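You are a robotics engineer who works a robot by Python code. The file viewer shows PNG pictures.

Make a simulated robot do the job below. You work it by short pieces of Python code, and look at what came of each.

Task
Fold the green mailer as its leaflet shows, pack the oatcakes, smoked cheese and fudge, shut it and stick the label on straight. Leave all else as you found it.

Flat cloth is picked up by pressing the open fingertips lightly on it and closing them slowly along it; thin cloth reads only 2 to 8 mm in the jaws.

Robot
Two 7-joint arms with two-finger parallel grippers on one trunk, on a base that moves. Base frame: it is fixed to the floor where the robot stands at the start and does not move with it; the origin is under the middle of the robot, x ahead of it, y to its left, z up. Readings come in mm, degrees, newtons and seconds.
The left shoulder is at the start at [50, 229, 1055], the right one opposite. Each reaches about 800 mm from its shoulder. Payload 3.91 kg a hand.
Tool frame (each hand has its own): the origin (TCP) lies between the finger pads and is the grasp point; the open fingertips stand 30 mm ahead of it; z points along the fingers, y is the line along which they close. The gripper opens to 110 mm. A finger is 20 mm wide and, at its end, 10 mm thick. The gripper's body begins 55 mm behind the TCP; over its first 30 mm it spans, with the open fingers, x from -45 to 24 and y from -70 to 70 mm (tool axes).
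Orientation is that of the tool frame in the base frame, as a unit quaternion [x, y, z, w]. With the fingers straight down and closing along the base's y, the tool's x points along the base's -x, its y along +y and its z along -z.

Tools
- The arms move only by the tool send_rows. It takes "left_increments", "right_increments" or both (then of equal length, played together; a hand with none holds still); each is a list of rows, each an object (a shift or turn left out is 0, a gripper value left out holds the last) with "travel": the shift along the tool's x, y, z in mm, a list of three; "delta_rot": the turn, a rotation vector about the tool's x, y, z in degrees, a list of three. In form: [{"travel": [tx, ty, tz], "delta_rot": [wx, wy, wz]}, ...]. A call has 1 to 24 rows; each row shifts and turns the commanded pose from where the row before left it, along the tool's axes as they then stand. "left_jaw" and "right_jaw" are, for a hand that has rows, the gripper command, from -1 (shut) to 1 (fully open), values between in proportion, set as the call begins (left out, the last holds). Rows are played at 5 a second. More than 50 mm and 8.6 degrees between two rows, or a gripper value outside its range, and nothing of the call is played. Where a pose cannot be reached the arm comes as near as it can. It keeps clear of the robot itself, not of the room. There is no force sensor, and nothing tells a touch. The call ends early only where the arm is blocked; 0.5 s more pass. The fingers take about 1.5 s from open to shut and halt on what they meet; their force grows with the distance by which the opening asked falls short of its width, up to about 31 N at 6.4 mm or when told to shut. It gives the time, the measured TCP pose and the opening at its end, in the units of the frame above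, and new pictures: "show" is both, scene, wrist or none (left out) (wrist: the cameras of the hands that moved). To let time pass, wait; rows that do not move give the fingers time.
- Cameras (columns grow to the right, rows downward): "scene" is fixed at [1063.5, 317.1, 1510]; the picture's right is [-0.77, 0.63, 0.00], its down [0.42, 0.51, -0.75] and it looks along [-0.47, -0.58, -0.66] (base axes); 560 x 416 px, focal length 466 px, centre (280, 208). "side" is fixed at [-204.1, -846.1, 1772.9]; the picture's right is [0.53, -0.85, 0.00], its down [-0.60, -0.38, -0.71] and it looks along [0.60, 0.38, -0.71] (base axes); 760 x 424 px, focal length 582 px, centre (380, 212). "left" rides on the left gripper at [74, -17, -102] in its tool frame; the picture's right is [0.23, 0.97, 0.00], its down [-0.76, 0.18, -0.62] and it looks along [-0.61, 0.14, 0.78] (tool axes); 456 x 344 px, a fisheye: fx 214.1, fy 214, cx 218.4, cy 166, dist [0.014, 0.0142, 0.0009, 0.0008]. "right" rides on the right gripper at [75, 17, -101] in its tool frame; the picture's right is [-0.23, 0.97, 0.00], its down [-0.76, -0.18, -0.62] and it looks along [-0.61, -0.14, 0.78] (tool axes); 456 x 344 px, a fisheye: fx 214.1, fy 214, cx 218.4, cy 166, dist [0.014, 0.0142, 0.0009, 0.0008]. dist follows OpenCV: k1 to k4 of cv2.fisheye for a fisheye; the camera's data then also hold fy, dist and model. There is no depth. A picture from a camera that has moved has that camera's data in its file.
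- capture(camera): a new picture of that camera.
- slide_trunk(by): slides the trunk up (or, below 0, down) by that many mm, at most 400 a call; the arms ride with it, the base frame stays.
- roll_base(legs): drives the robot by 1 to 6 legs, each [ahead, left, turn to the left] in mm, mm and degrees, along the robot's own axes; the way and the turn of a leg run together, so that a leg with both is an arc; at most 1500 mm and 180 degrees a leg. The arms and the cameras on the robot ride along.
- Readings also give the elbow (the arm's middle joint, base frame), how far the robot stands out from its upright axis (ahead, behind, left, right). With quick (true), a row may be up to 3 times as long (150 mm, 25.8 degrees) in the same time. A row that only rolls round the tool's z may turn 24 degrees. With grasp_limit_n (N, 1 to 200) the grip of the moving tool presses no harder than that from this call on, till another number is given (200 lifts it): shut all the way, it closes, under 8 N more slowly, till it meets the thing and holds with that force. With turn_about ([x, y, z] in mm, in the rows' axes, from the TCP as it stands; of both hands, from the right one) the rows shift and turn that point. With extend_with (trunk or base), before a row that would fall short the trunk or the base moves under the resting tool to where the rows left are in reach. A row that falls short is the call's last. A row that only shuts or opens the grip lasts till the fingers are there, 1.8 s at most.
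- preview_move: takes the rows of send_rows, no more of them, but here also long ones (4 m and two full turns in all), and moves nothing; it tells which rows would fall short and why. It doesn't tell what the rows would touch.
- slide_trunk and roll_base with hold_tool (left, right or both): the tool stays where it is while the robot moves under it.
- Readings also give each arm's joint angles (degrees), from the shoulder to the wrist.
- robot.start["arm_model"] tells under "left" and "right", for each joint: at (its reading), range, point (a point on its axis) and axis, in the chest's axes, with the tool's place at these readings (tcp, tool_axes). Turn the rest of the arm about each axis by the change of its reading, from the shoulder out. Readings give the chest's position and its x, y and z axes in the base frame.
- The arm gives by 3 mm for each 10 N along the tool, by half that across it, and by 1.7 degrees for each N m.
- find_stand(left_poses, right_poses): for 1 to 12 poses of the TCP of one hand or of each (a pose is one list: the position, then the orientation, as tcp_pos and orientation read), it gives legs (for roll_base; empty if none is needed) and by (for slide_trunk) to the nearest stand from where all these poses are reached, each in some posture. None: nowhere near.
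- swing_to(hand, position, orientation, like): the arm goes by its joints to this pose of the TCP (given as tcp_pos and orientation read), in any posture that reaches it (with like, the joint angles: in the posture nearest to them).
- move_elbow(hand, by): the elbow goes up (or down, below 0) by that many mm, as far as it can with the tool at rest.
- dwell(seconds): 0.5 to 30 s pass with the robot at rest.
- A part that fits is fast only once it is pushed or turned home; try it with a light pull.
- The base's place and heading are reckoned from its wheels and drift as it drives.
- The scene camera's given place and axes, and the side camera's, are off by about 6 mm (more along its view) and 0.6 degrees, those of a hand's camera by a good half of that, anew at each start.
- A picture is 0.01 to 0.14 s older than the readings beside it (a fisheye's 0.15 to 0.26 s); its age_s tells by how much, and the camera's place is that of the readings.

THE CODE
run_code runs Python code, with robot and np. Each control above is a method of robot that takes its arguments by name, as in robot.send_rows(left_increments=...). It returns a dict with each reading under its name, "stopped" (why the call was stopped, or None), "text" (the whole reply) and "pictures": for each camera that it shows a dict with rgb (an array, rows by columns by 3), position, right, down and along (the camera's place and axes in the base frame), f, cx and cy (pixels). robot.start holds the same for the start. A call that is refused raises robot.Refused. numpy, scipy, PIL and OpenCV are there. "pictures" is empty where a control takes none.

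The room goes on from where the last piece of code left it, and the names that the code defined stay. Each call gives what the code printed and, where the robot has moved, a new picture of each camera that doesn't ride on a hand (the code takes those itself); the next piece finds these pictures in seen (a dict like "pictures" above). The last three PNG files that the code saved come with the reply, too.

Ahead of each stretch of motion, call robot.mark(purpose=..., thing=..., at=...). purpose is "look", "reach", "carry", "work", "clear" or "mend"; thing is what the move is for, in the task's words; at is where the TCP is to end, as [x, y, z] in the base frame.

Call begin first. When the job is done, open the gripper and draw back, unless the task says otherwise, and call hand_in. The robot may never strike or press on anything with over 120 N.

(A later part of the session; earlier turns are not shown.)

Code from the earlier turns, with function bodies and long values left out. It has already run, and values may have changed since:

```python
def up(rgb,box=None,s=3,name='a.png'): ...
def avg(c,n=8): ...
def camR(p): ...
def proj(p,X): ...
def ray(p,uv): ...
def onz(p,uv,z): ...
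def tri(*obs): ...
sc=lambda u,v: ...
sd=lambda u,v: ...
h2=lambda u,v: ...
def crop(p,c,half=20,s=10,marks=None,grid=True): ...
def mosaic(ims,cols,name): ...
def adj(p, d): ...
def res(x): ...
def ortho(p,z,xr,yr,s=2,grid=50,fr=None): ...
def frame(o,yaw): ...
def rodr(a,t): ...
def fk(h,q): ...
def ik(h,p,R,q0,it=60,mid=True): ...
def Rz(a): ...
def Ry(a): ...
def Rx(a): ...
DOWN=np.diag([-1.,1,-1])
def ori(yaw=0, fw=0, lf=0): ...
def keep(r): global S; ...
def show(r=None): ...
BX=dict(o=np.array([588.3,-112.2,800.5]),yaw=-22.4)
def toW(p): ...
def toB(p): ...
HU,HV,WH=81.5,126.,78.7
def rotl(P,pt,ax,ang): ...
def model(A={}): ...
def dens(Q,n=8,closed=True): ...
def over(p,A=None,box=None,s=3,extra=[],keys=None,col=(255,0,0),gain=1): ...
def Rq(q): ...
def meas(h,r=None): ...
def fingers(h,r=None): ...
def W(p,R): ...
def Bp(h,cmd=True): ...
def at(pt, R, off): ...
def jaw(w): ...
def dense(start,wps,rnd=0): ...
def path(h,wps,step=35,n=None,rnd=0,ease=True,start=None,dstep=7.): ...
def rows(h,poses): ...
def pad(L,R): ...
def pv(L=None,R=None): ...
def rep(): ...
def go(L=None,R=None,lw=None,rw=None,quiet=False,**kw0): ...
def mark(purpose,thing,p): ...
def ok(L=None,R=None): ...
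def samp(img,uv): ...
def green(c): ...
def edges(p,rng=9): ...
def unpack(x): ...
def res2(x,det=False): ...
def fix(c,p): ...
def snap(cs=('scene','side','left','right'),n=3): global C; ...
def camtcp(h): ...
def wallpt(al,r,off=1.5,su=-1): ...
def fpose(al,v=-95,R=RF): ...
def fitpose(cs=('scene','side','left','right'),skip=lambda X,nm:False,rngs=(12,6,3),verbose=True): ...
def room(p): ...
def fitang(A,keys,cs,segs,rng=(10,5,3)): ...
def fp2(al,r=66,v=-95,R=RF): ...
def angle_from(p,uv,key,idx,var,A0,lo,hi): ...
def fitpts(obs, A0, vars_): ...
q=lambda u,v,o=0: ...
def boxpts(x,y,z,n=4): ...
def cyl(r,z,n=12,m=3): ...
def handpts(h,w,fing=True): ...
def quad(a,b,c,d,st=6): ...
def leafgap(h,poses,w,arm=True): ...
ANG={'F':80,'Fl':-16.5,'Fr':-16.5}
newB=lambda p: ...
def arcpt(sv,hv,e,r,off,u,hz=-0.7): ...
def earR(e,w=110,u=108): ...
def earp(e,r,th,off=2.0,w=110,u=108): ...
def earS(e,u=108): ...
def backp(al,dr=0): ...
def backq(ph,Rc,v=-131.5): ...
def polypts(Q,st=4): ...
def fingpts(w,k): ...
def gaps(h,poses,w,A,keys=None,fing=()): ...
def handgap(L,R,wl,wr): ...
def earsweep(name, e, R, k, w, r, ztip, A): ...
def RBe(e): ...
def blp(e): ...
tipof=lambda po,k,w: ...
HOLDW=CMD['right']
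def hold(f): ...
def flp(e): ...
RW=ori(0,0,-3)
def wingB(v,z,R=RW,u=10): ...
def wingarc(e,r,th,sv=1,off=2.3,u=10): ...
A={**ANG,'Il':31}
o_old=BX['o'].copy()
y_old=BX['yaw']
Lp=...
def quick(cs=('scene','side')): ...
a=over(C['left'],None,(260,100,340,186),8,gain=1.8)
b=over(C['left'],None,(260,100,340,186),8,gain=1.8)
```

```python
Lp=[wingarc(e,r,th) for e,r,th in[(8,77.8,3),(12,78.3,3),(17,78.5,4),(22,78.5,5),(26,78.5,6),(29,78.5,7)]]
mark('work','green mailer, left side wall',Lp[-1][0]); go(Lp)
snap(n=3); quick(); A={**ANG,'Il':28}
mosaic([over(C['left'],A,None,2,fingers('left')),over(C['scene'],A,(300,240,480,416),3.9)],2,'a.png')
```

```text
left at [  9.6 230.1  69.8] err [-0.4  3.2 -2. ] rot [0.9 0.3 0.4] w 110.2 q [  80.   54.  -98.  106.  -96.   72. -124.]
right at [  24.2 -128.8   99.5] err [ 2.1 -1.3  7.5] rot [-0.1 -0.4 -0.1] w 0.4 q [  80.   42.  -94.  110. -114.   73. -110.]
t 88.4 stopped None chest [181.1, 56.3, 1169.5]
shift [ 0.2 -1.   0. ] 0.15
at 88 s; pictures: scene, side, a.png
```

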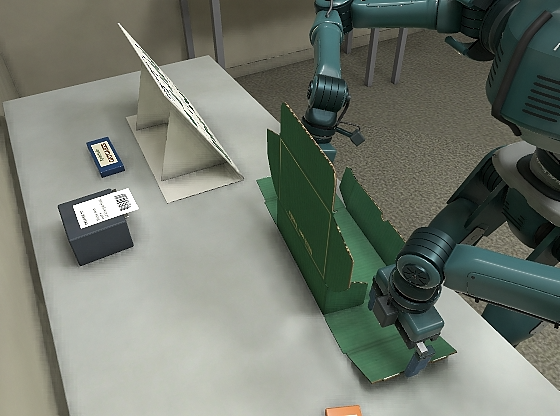

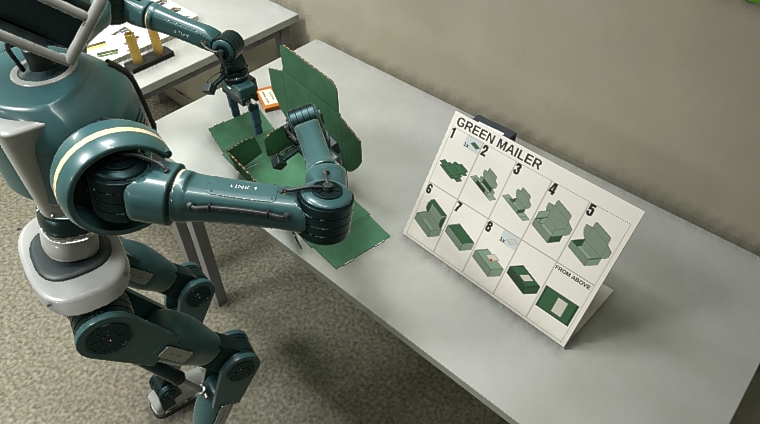

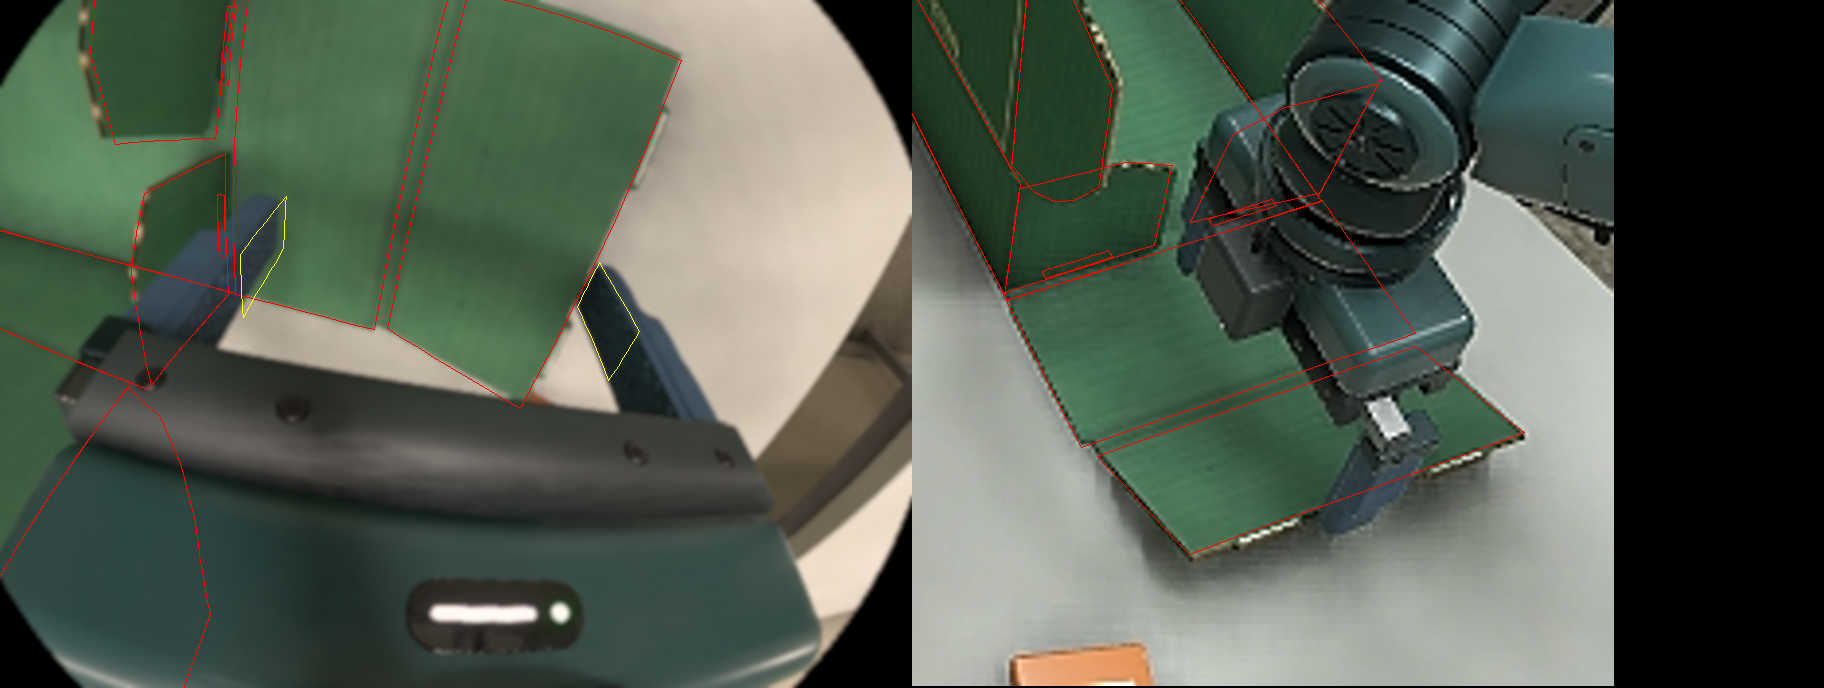

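```python
fitpose(cs=('scene','side'),skip=lambda X,nm:abs(X[0])>82 or X[1]>0,rngs=(4,3))
def wing2d(tb,ph):
    h1=np.array([HV,-0.7])+78.5*np.array([np.cos(np.radians(tb)),np.sin(np.radians(tb))])
    a=np.radians(tb+ph/2); h2=h1+7*np.array([np.cos(a),np.sin(a)]); a=np.radians(tb+ph)
    return h1,h2,np.array([np.cos(a),np.sin(a)]),np.array([np.sin(a),-np.cos(a)])   # hinges, direction, outward normal
def wingA(sv,tb,ph,s,th,w,u=5,yaw=0):
    # pose at which the inner finger A touches the inner wall's outer face, its tip s from the spine
    h1,h2,d,n=wing2d(tb,ph); t=np.radians(th); z=np.array([-np.sin(t),-np.cos(t)]); y=np.array([np.cos(t),-np.sin(t)])
    prof=np.array([-(w/2)*y+30*z,-(w/2+10)*y+30*z]+[-(w/2+10)*y+k*z for k in(25,20,15,10,6)]+[-(w/2+16)*y+k*z for k in np.arange(2,-56,-3)])
    ref=prof[0] if prof[0]@n<prof[1]@n else prof[1]
    p=h2+s*d-ref; Q=prof+p; ss=(Q-h2)@d; sel=ss<=77.5
    p=p+n*(1.4-((Q[sel]-h2)@n).min())
    return np.array([u,sv*p[0],p[1]]),ori(0,0,-sv*th)
tipB=lambda po,sv,w:po[0]+po[1]@[0,sv*w/2,30]
SW1=[(0,28,64),(6,28,62),(13,28,60),(20,28,59),(27,28,58),(34,29,56),(40,30,53)]
SW2=[(46,31,50),(53,33,46),(60,35,42),(66,36,39)]
SW3=[(73,36,36),(79,36,35),(84,36,35),(88,36,35),(90,38,36)]
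ROLL=[(90,46,42,45,70),(90,56,48,43,70),(90,68,51,38,70),(90,80,52,31,70),(90,92,52,25,70),(90,104,52,18,70),(90,116,52,12,64),(90,130,52,6,56),(90,145,52,2,42),(90,160,52,0,28),(90,180,52,0,10)]
for a in SW1: po=wingA(1,*a,45,0); print(a,po[0],tipB(po,1,0))
for a in SW2+SW3: po=wingA(1,*a,45,70); print(a,po[0],tipB(po,1,70))
for a in ROLL: po=wingA(1,*a); print(a,po[0],tipB(po,1,a[-1]))
R45=ori(0,0,-45)
e0=at((7,296,13),R45,(0,0,30)); print(e0[0])
L1=[wingarc(28.5,84,8),wingarc(27,95,12)]
L2=path('left',[(np.array([8,296,76]),ori(0,0,-26)),(e0[0]+[0,6,14],ori(0,0,-42)),e0],start=L1[-1],n=8,rnd=8)
for i,po in enumerate(L2):
    w=max(0,110-14.7*(i+2)); print(w,tipB(po,1,w),tipB(po,-1,w))
ok(L1+L2+[wingA(1,*a,45,0) for a in SW1[::2]]+[wingA(1,*a,45,70) for a in(SW2+SW3)[::2]]+[wingA(1,*a) for a in ROLL[::2]])
```

```text
pose [ 585.6 -105.4  -18.3] [7, 18] 0.07
(0, 28, 64) [  5.  298.1  41.4] [  5.  276.9  20.2]
(6, 28, 62) [  5.  292.7  55.2] [  5.  271.5  34. ]
(13, 28, 60) [  5.  283.9  71.8] [  5.  262.7  50.6]
(20, 28, 59) [  5.  274.4  87.1] [  5.  253.2  65.9]
(27, 28, 58) [  5.  263.9 100.4] [  5.  242.7  79.2]
(34, 29, 56) [  5.  250.7 111.8] [  5.  229.5  90.6]
(40, 30, 53) [  5.  237.9 119. ] [  5.  216.7  97.7]
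(46, 31, 50) [  5.  249.5  99.7] [  5.  253.1  53.8]
(53, 33, 46) [  5.  233.3 103.7] [  5.  236.9  57.8]
(60, 35, 42) [  5.  217.5 105.5] [  5.  221.1  59.5]
(66, 36, 39) [  5.  205.  105.8] [  5.  208.5  59.8]
(73, 36, 36) [  5.  191.5 105.3] [  5.  195.   59.3]
(79, 36, 35) [  5.  179.6 105. ] [  5.  183.2  59. ]
(84, 36, 35) [  5.  169.5 104.6] [  5.  173.   58.7]
(88, 36, 35) [  5.  161.4 103.7] [  5.  165.   57.7]
(90, 38, 36) [  5.  155.7 103. ] [  5.  159.2  57.1]
(90, 46, 42, 45, 70) [  5.  140.  110.9] [  5.  143.5  64.9]
(90, 56, 48, 43, 70) [  5.  129.8 110.1] [  5.  134.9  64.2]
(90, 68, 51, 38, 70) [  5.  121.4 106.1] [  5.  130.5  60.9]
(90, 80, 52, 31, 70) [  5.  116.  101.3] [  5.  130.5  57.5]
(90, 92, 52, 25, 70) [  5.  113.3  94.6] [  5.  132.4  52.7]
(90, 104, 52, 18, 70) [  5.  112.2  88.6] [  5.  136.3  49.3]
(90, 116, 52, 12, 64) [  5.  110.3  82.7] [  5.  135.3  46.7]
(90, 130, 52, 6, 56) [  5.  109.9  75.3] [  5.  134.6  42.6]
(90, 145, 52, 2, 42) [  5.  110.4  67.4] [  5.  130.3  36.6]
(90, 160, 52, 0, 28) [  5.  114.   60.6] [  5.  128.   30.6]
(90, 180, 52, 0, 10) [  5.  122.6  55.8] [  5.  127.6  25.8]
[  7.  317.2  34.2]
80.6 [  9.7 286.1  41.2] [  9.7 208.1  61.2]
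65.9 [  9.  292.7  39.4] [  9.  230.4  61. ]
51.2 [  8.3 299.5  39. ] [  8.3 252.6  59.7]
36.5 [  7.8 302.   36.6] [  7.8 269.9  54. ]
21.80000000000001 [  7.5 301.   32.4] [  7.5 282.7  44.3]
7.1000000000000085 [  7.3 300.7  29.4] [  7.3 295.1  33.8]
0 [  7.  301.   22.6] [  7.  301.   22.6]
0 [  7. 296.  13.] [  7. 296.  13.]
24 rows: every row is in reach
at 88 s; pictures: scene, side
```

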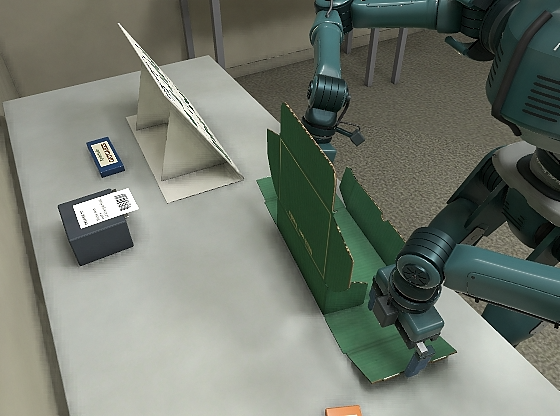

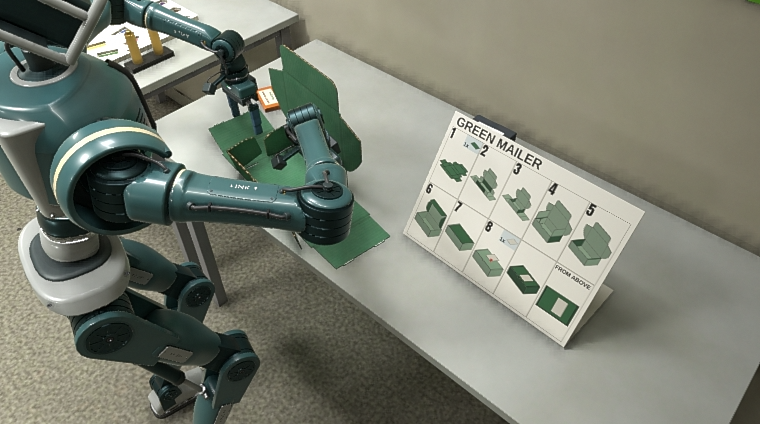

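```python
L2=[(p+[0,2*k,5*k],R) for (p,R),k in zip(L2,[.5,1,1,1,1,1,.6,0])]
mark('reach','green mailer, left side wall',e0[0]); go(L1,quiet=True); go(L2,lw=0)
snap(n=3); A={**ANG,'Il':25}
mosaic([over(C['left'],A,None,2,fingers('left')),over(C['scene'],A,(300,240,480,416),3.9)],2,'a.png')
```

```text
left at [  5.6 316.3  34.8] err [-1.4 -0.9  0.6] rot [-0.1  0.2  0.2] w 0.0 q [  14.   50.  -14.   87.  -84.   84. -172.]
right at [  23.6 -127.7   99.4] err [ 2.1 -1.2  7.4] rot [-0.1 -0.5 -0.1] w 0.4 q [  80.   42.  -94.  110. -113.   73. -110.]
t 92.3 stopped None chest [181.6, 55.6, 1167.7]
at 92 s; pictures: scene, side, a.png
```

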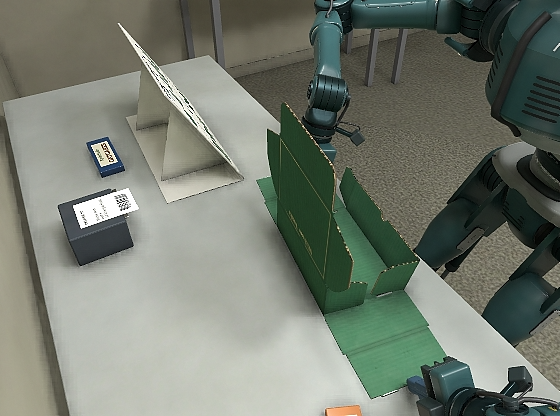

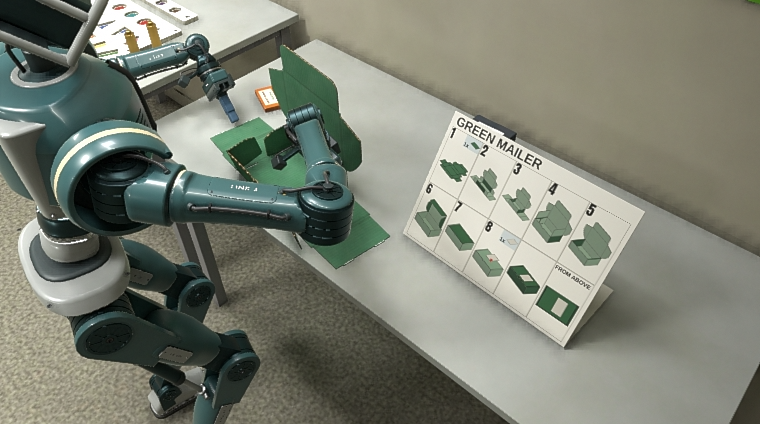

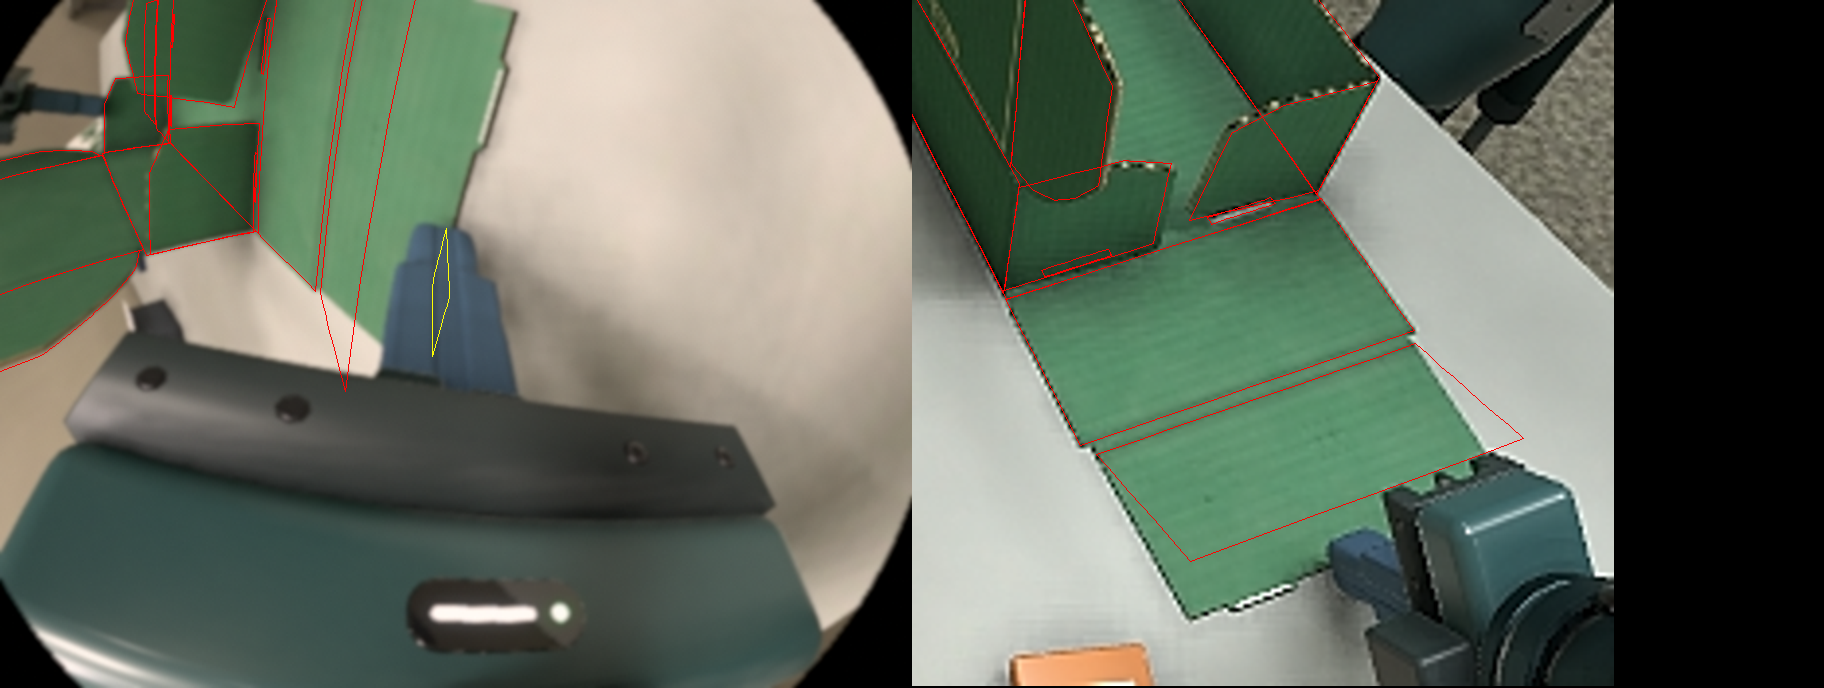

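```python
fitpose(skip=lambda X,nm:abs(X[0])>82,rngs=(4,3))
def carry(ph,L=75,th=None,sv=1,u=8):
    h1,h2,d,n=wing2d(0,ph); q=h2+L*d+2.3*n; th=np.interp(ph,[0,12,30,75],[3,3,7,8]) if th is None else th
    return at((u,sv*q[0],q[1]),ori(0,0,-sv*th),(0,sv*55,30))
wB=lambda v,z,R=RW:wingB(v,z,R,8)
La=path('left',[(np.array([8,290,66]),ori(0,0,-25)),wB(299,16,ori(0,0,-7)),wB(296,4)],n=10,rnd=8)
for i,po in enumerate(La):
    w=min(110,14.7*(i+2)); print(w,tipB(po,1,w),tipB(po,-1,w))
Lb=[wB(295,-2),wB(292,-3),wB(288,-3),wB(285.7,-3),wB(285.3,-2),wB(285.3,1),wB(285.3,5)]+[carry(p_,L) for p_,L in[(8,74.5),(13,75),(19,75),(26,75),(33,75),(41,75),(49,75),(57,75),(65,75),(72,75),(76,75)]]
print(gaps('left',Lb,110,ANG,keys=['Bl','Fl','Dl','lid','F'],fing=(-1,)))
if ok(La[::2]+Lb):
    mark('mend','green mailer, left side wall',La[-1][0]); go(La,lw=110)
    mark('work','green mailer, left side wall',Lb[-1][0]); go(Lb)
    snap(n=3); quick(); A={**ANG,'Il':76}
    mosaic([over(C['left'],A,None,2,fingers('left')),over(C['scene'],A,(300,240,480,416),3.9)],2,'a.png')
```

```text
pose [ 585.6 -105.7  -18.3] [22, 37, 8, 11] 0.14
29.4 [  7.3 304.8   5.9] [  7.3 283.2  25.8]
44.099999999999994 [  7.5 306.8   8.1] [  7.5 272.   35.3]
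58.8 [  7.7 309.5  11.5] [  7.7 260.4  43.8]
73.5 [  7.9 312.9  16.2] [  7.9 248.4  51.5]
88.19999999999999 [  8.  315.7  19.7] [  8.  235.1  55.6]
102.89999999999999 [  8.  315.4  16.4] [  8.  218.3  50.5]
110 [  8.  311.5  15.3] [  8.  205.1  43.1]
110 [  8.  304.   15.6] [  8.  195.7  34.7]
110 [  8.  297.8  11. ] [  8.  188.3  21.2]
110 [  8. 296.   4.] [  8.  186.2   9.8]
{'Bl': (18, 14), 'Fl': (20, 14)}
23 rows: every row is in reach
left at [  9.  242.   36.4] err [ 1.  -0.7 -0.5] rot [-0.3 -0.2  0.3] w 110.1 q [  34.   43.  -41.  105. -124.   99. -135.]
right at [  23.5 -127.3   99.4] err [ 2.  -1.2  7.4] rot [-0.1 -0.5 -0.1] w 0.4 q [  80.   42.  -94.  110. -113.   73. -110.]
t 95.5 stopped None chest [181.6, 55.6, 1167.7]
left at [  6.5 179.5 114.2] err [-1.5 -0.6  1. ] rot [-0.2 -0.1  0.2] w 110.1 q [  50.   41.  -50.  109. -111.  101. -123.]
right at [  23.6 -127.8   99.3] err [ 2.2 -1.6  7.3] rot [-0.2 -0.6  0.1] w 0.4 q [  80.   42.  -94.  110. -113.   73. -110.]
t 99.6 stopped None chest [181.7, 55.5, 1167.5]
shift [-0.5 -1.1  0. ] 0.26
at 100 s; pictures: scene, side, a.png
```

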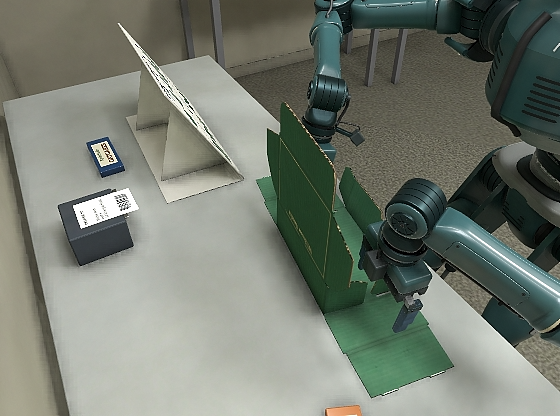

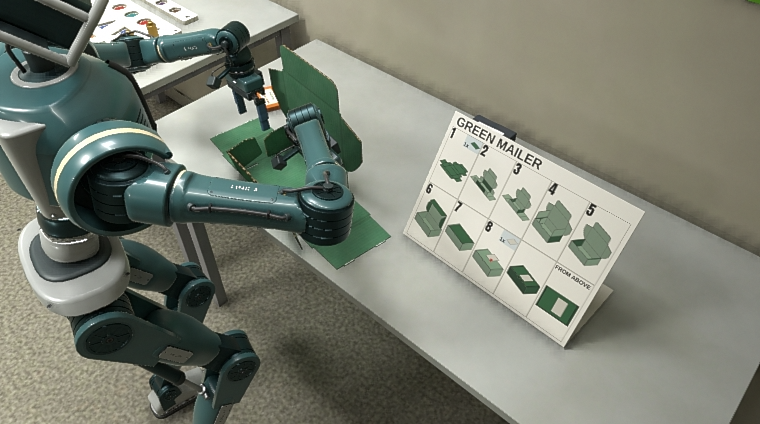

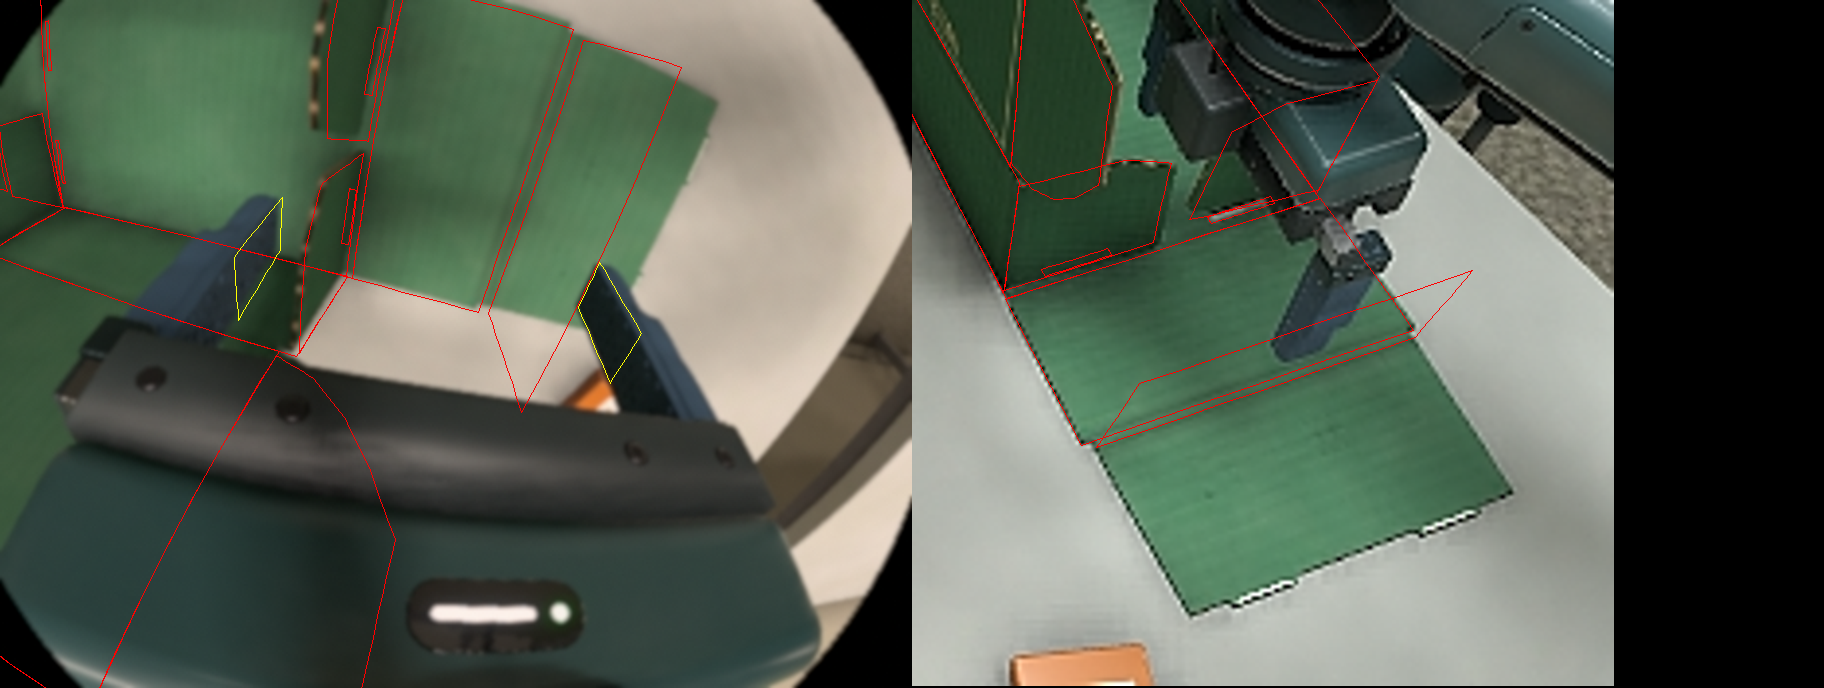

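```python
fitpose(skip=lambda X,nm:abs(X[0])>82,rngs=(4,3))
def RT(th,pt,sv=1,yw=4): return Rx(-sv*th)@Ry(-pt)@Rz(-sv*yw)@DOWN
def cB(v,z,th=3,pt=0,sv=1,u=15): return at((u,sv*v,z),RT(th,pt,sv),(-10,sv*55,30))
def cC(ph,L,th,pt,sv=1,u=15):
    h1,h2,d,n=wing2d(0,ph); q=h2+L*d+2.3*n; return cB(q[0],q[1],th,pt,sv,u)
La=path('left',[cB(285,45,6),cB(297,16),cB(296,4)],step=30,rnd=10)
Lb=[cB(295,-2),cB(292,-3),cB(288.5,-3),cB(286.2,-3),cB(286,-3)]
Lc=[cB(286,-2),cB(286,1),cB(286,5),cC(8,75,3,0),cC(11,75.2,3,0),cC(13,75.4,3,3),cC(14,75.4,3,8),cC(15,75.4,3,14),cC(16,75.4,3,20),cC(17,75.4,3,25)]
print([np.round(po[0]+po[1]@[10,55,30],1) for po in Lc[4:]],gaps('left',Lc,110,ANG,keys=['Bl','Fl','Dl','lid','F','Sl'],fing=(-1,)))
if ok(La+Lb+Lc):
    mark('mend','green mailer, left side wall',Lc[-1][0]); go(La+Lb); go(Lc)
    snap(n=4); quick(); A={**ANG,'Il':16}
    mosaic([over(C['left'],A,None,2,fingers('left')),over(C['left'],None,(260,100,340,186),8,gain=1.6)],2,'a.png'); over(C['scene'],A,(310,290,470,416),7).save('b.png')
```

```text
pose [ 584.7 -106.9  -18. ] [27, 34, 16, 12] 0.17
[array([ -5. , 287.1,  12. ]), array([ -4.9, 286.8,  13.7]), array([ -4.8, 286.4,  13.3]), array([ -4.4, 286. ,  12.6]), array([ -3.7, 285.6,  12. ]), array([ -3.1, 285.2,  11.7])] {'Sl': (4, 0)}
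20 rows: every row is in reach
left at [  1.3 237.1  31.3] err [0.1 3.6 1.5] rot [0.7 0.1 0.1] w 110.1 q [  42.   48.  -55.  106. -119.   92. -133.]
right at [  23.4 -126.3   99.3] err [ 2.1 -1.5  7.3] rot [-0.2 -0.4 -0. ] w 0.4 q [  80.   42.  -94.  110. -114.   73. -110.]
t 101.6 stopped None chest [181.7, 55.9, 1167.5]
left at [-12.  233.9  43.1] err [-1.8  2.7 -1.3] rot [0.6 0.1 0.5] w 110.1 q [  33.   56.  -57.  125. -144.   79. -119.]
right at [  23.4 -126.7   99.3] err [ 2.1 -1.9  7.3] rot [-0.3 -0.6 -0.1] w 0.4 q [  80.   42.  -94.  110. -114.   73. -110.]
t 104.2 stopped None chest [181.6, 55.9, 1167.6]
shift [-0.5 -1.1  0. ] 0.25
at 104 s; pictures: scene, side, a.png, b.png
```

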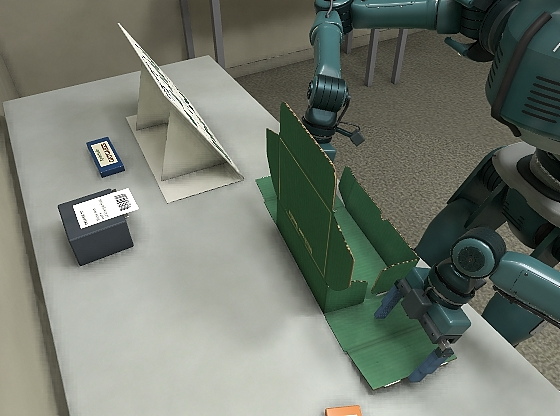

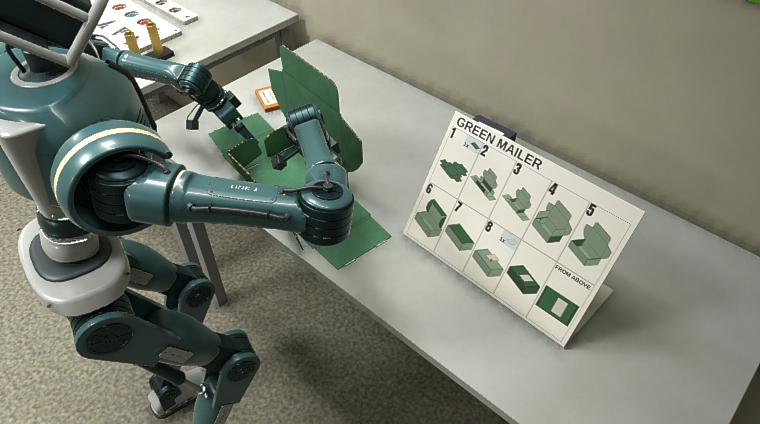

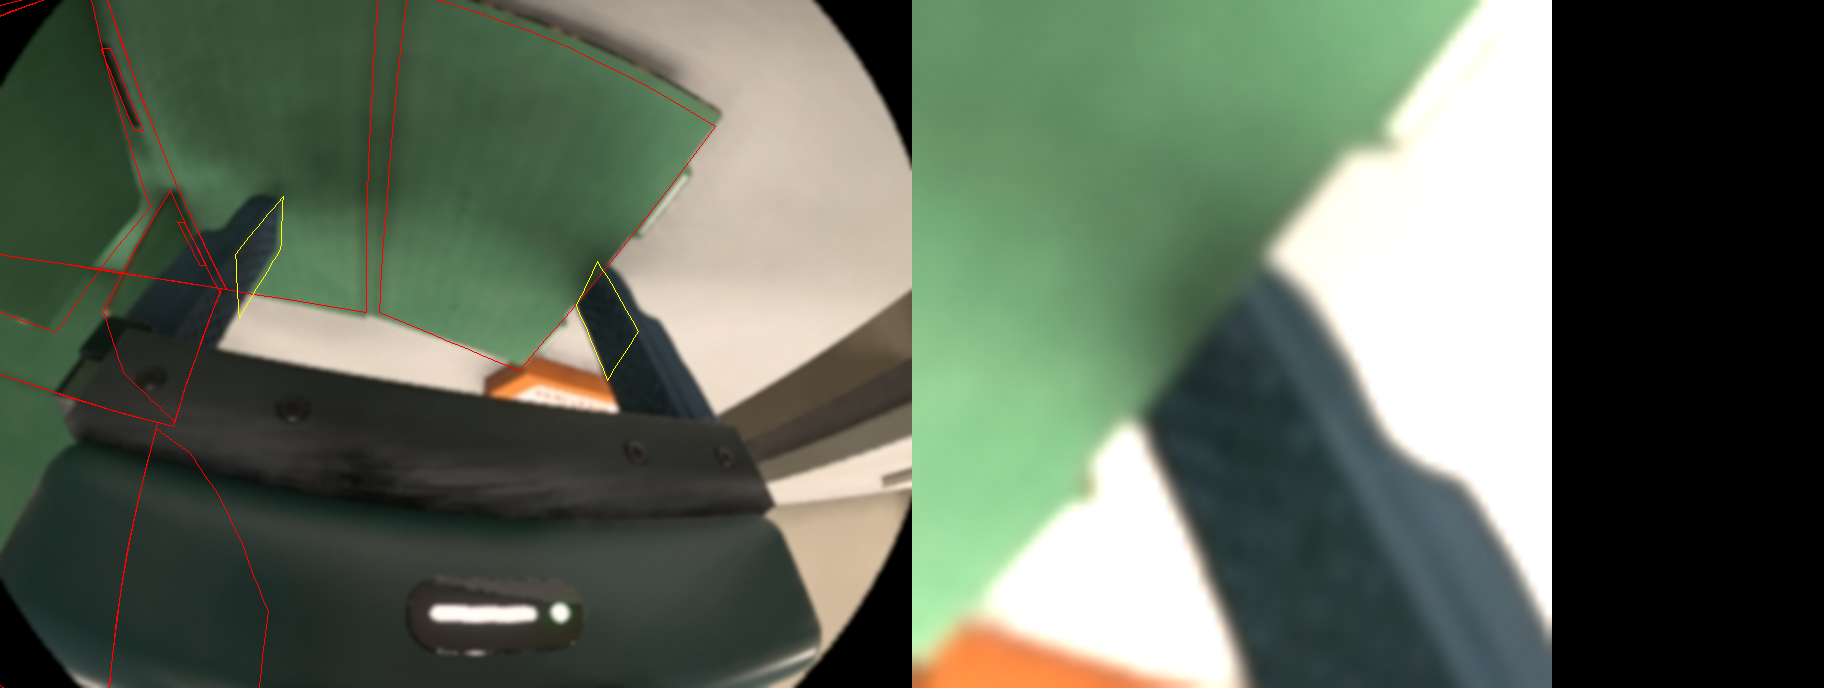

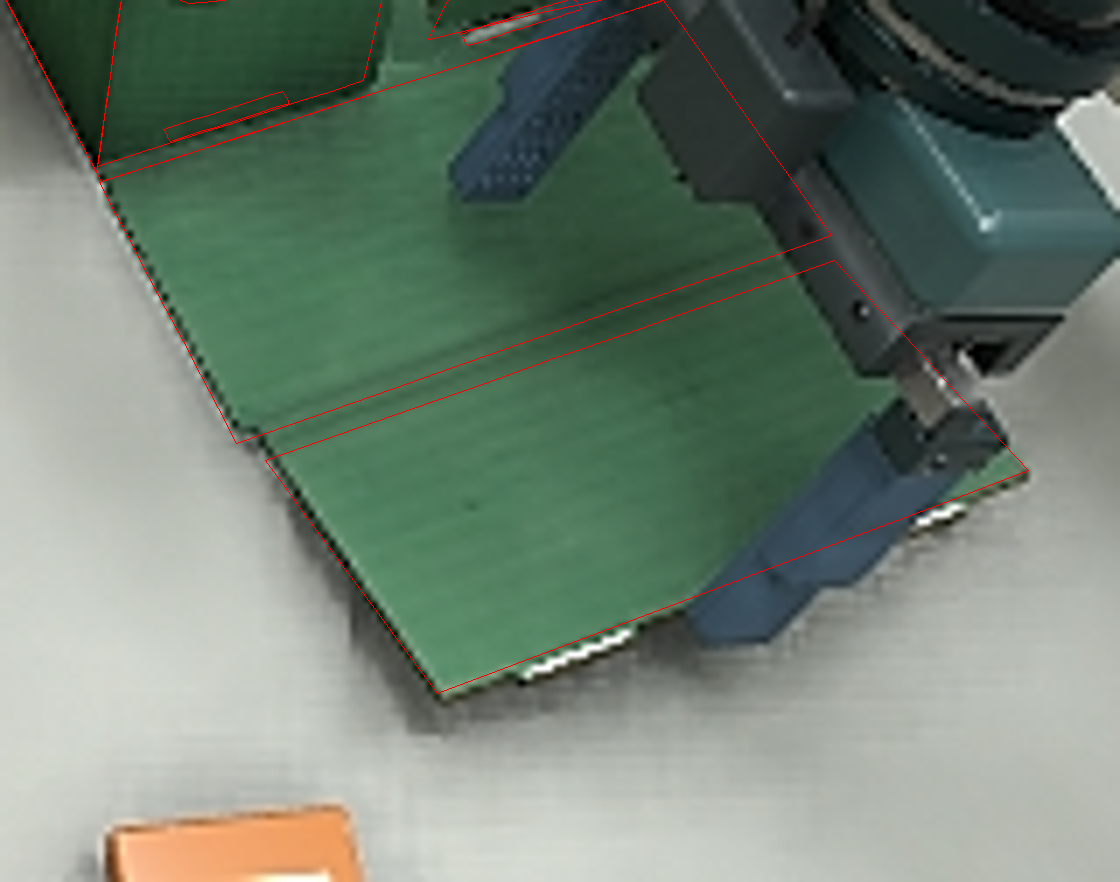

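```python
def onpad(tb,ph,d,th,pt,yw,x0=-10,sv=1,u=15,L=76.8):
    h1,h2,dd,n=wing2d(tb,ph); q=h2+L*dd+1.6*n
    return at((u,sv*q[0],q[1]),RT(th,pt,sv,yw),(x0,sv*55,30-d))
Lp=[onpad(0,18,0,9,25,3,L=75.6),onpad(0,19.5,0,16,25,1,L=75.8),onpad(0,21,0,23,25,0,L=76),onpad(0,22.5,0.5,30,25,0,L=76.2),onpad(0,24,2,36,24,0,L=76.4),onpad(1,25,5,41,21,0),onpad(4,24,9,44,16,0),onpad(7,23,13,45,10,0,-6,1,12),onpad(10,22,16,45,4,0,-2,1,9)]
print(gaps('left',Lp,110,ANG,keys=['Bl','Fl','Dl','lid','F','Sl'],fing=(-1,)))
if ok(Lp):
    mark('work','green mailer, left side wall',Lp[-1][0]); go(Lp)
    snap(n=3); quick(); A={**ANG,'Sl':10,'Il':22}
    mosaic([over(C['left'],A,None,2,fingers('left')),over(C['scene'],A,(300,240,480,416),3.9)],2,'a.png')
```

```text
{}
9 rows: every row is in reach
left at [  6.2 247.8 103.4] err [ 0.2  1.1 -0.1] rot [-0.3  0.   0.1] w 110.1 q [  33.   67.  -44.  105.  -72.   61. -156.]
right at [  23.  -125.1   99.1] err [ 1.7 -0.2  7.1] rot [-0.3 -0.4 -0.4] w 0.4 q [  80.   42.  -94.  110. -114.   73. -110.]
t 106.4 stopped None chest [181.7, 55.6, 1167.5]
shift [ 0.2 -1.9  0. ] 0.13
at 106 s; pictures: scene, side, a.png
```

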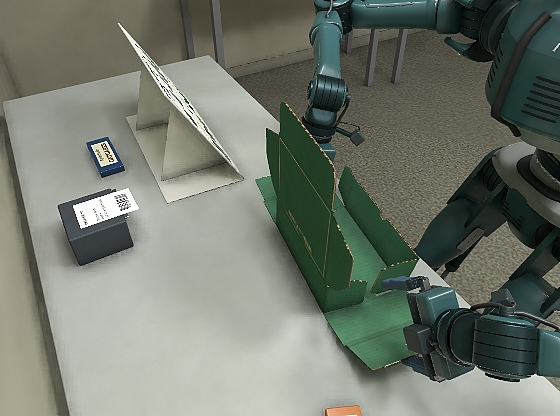

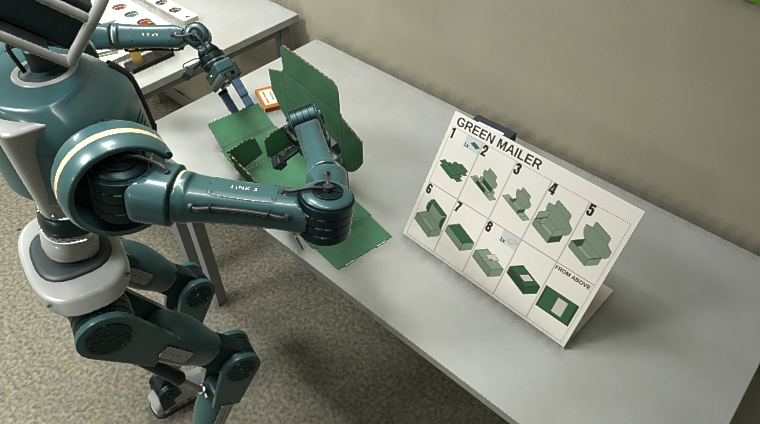

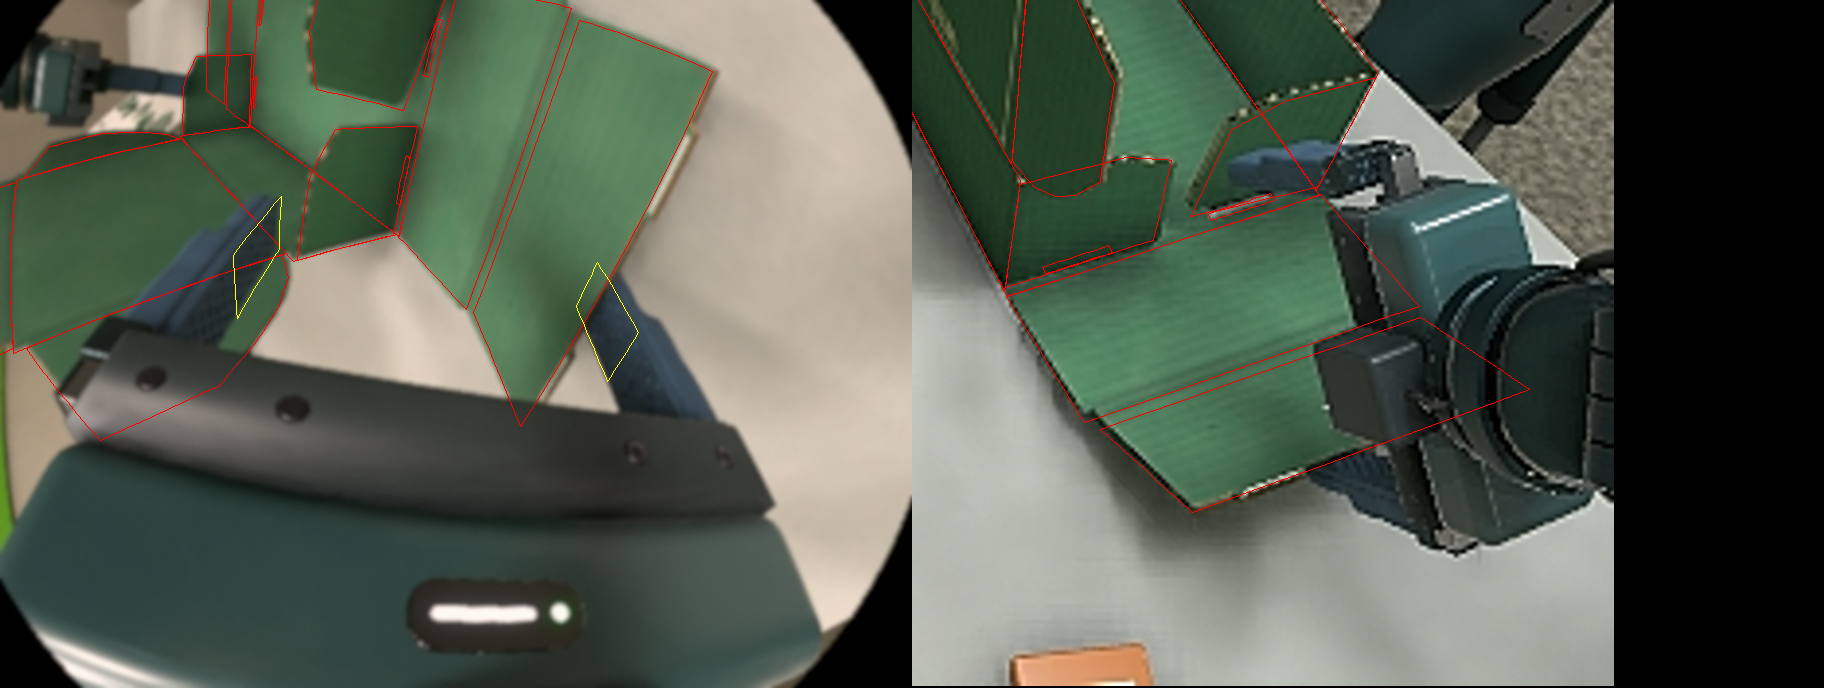

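```python
fitpose(cs=('scene','side','right'),skip=lambda X,nm:abs(X[0])>82 or X[1]>0,rngs=(4,3))
def wingBt(sv,tb,ph,s,th,w=110,u=6):
    h1,h2,d,n=wing2d(tb,ph); q=h2+s*d+1.5*n
    return at((u,sv*q[0],q[1]),ori(0,0,-sv*th),(0,sv*w/2,30))
EASE=np.array([6,-0.3,7.8])
def hold2(f):
    p,R=toB(HOLDW[0]),Rz(-BX['yaw'])@HOLDW[1]; return p+f*EASE,R
print(Bp('right')[0],Bp('right',False)[0],camtcp('right'))
T=[(19,18,58),(26,20,56),(33,22,54),(40,23,51),(47,24,48),(54,24,44),(61,24,41),(68,24,38),(74,24,36),(79,24,35),(82,24,35)]
Lp=[wingBt(1,*a,45) for a in T]; Rp=[hold2(f) for f in(0,0,0.3,0.7,1)]
print([gaps('left',[po],110,{**ANG,'B':89,'Sl':a[0],'Il':a[1]},keys=['Bl','Fl','Dl','lid','F','Il'],fing=(-1,)) for po,a in zip(Lp,T)],handgap(Lp,Rp,110,0))
if ok(Lp,Rp):
    mark('work','green mailer, left side wall',Lp[-1][0]); go(Lp,Rp)
    snap(n=3); quick(); ANG.update(B=89); A={**ANG,'Sl':82,'Il':24}
    mosaic([over(C['left'],A,None,2,fingers('left')),over(C['right'],A,None,2)],2,'a.png')
    mosaic([over(C['scene'],A,(280,180,470,380),4),over(C['side'],A,(190,60,350,220),5)],2,'b.png')
```

```text
pose [ 583.9 -108.2  -17.7] [7, 19, 13] 0.2
[  21.  -123.5   92. ] [  22.7 -123.7   99.1] [  24.6 -124.2   99.6]
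[{}, {}, {}, {}, {}, {}, {}, {}, {}, {}, {}] 112
11 rows: every row is in reach
left at [  5.6 110.  176.3] err [-0.4 -0.6 -1.9] rot [ 0.  -0.   0.1] w 110.1 q [  50.   48.  -50.  111.  -85.   69. -127.]
right at [  26.4 -124.5  101.7] err [-0.6 -0.6  1.9] rot [-0.1  0.  -0.1] w 0.4 q [  80.   41.  -93.  109. -112.   73. -111.]
t 108.9 stopped None chest [182.4, 55.1, 1168.4]
shift [ 2.4 -5.1  0. ] 0.72
at 109 s; pictures: scene, side, a.png, b.png
```

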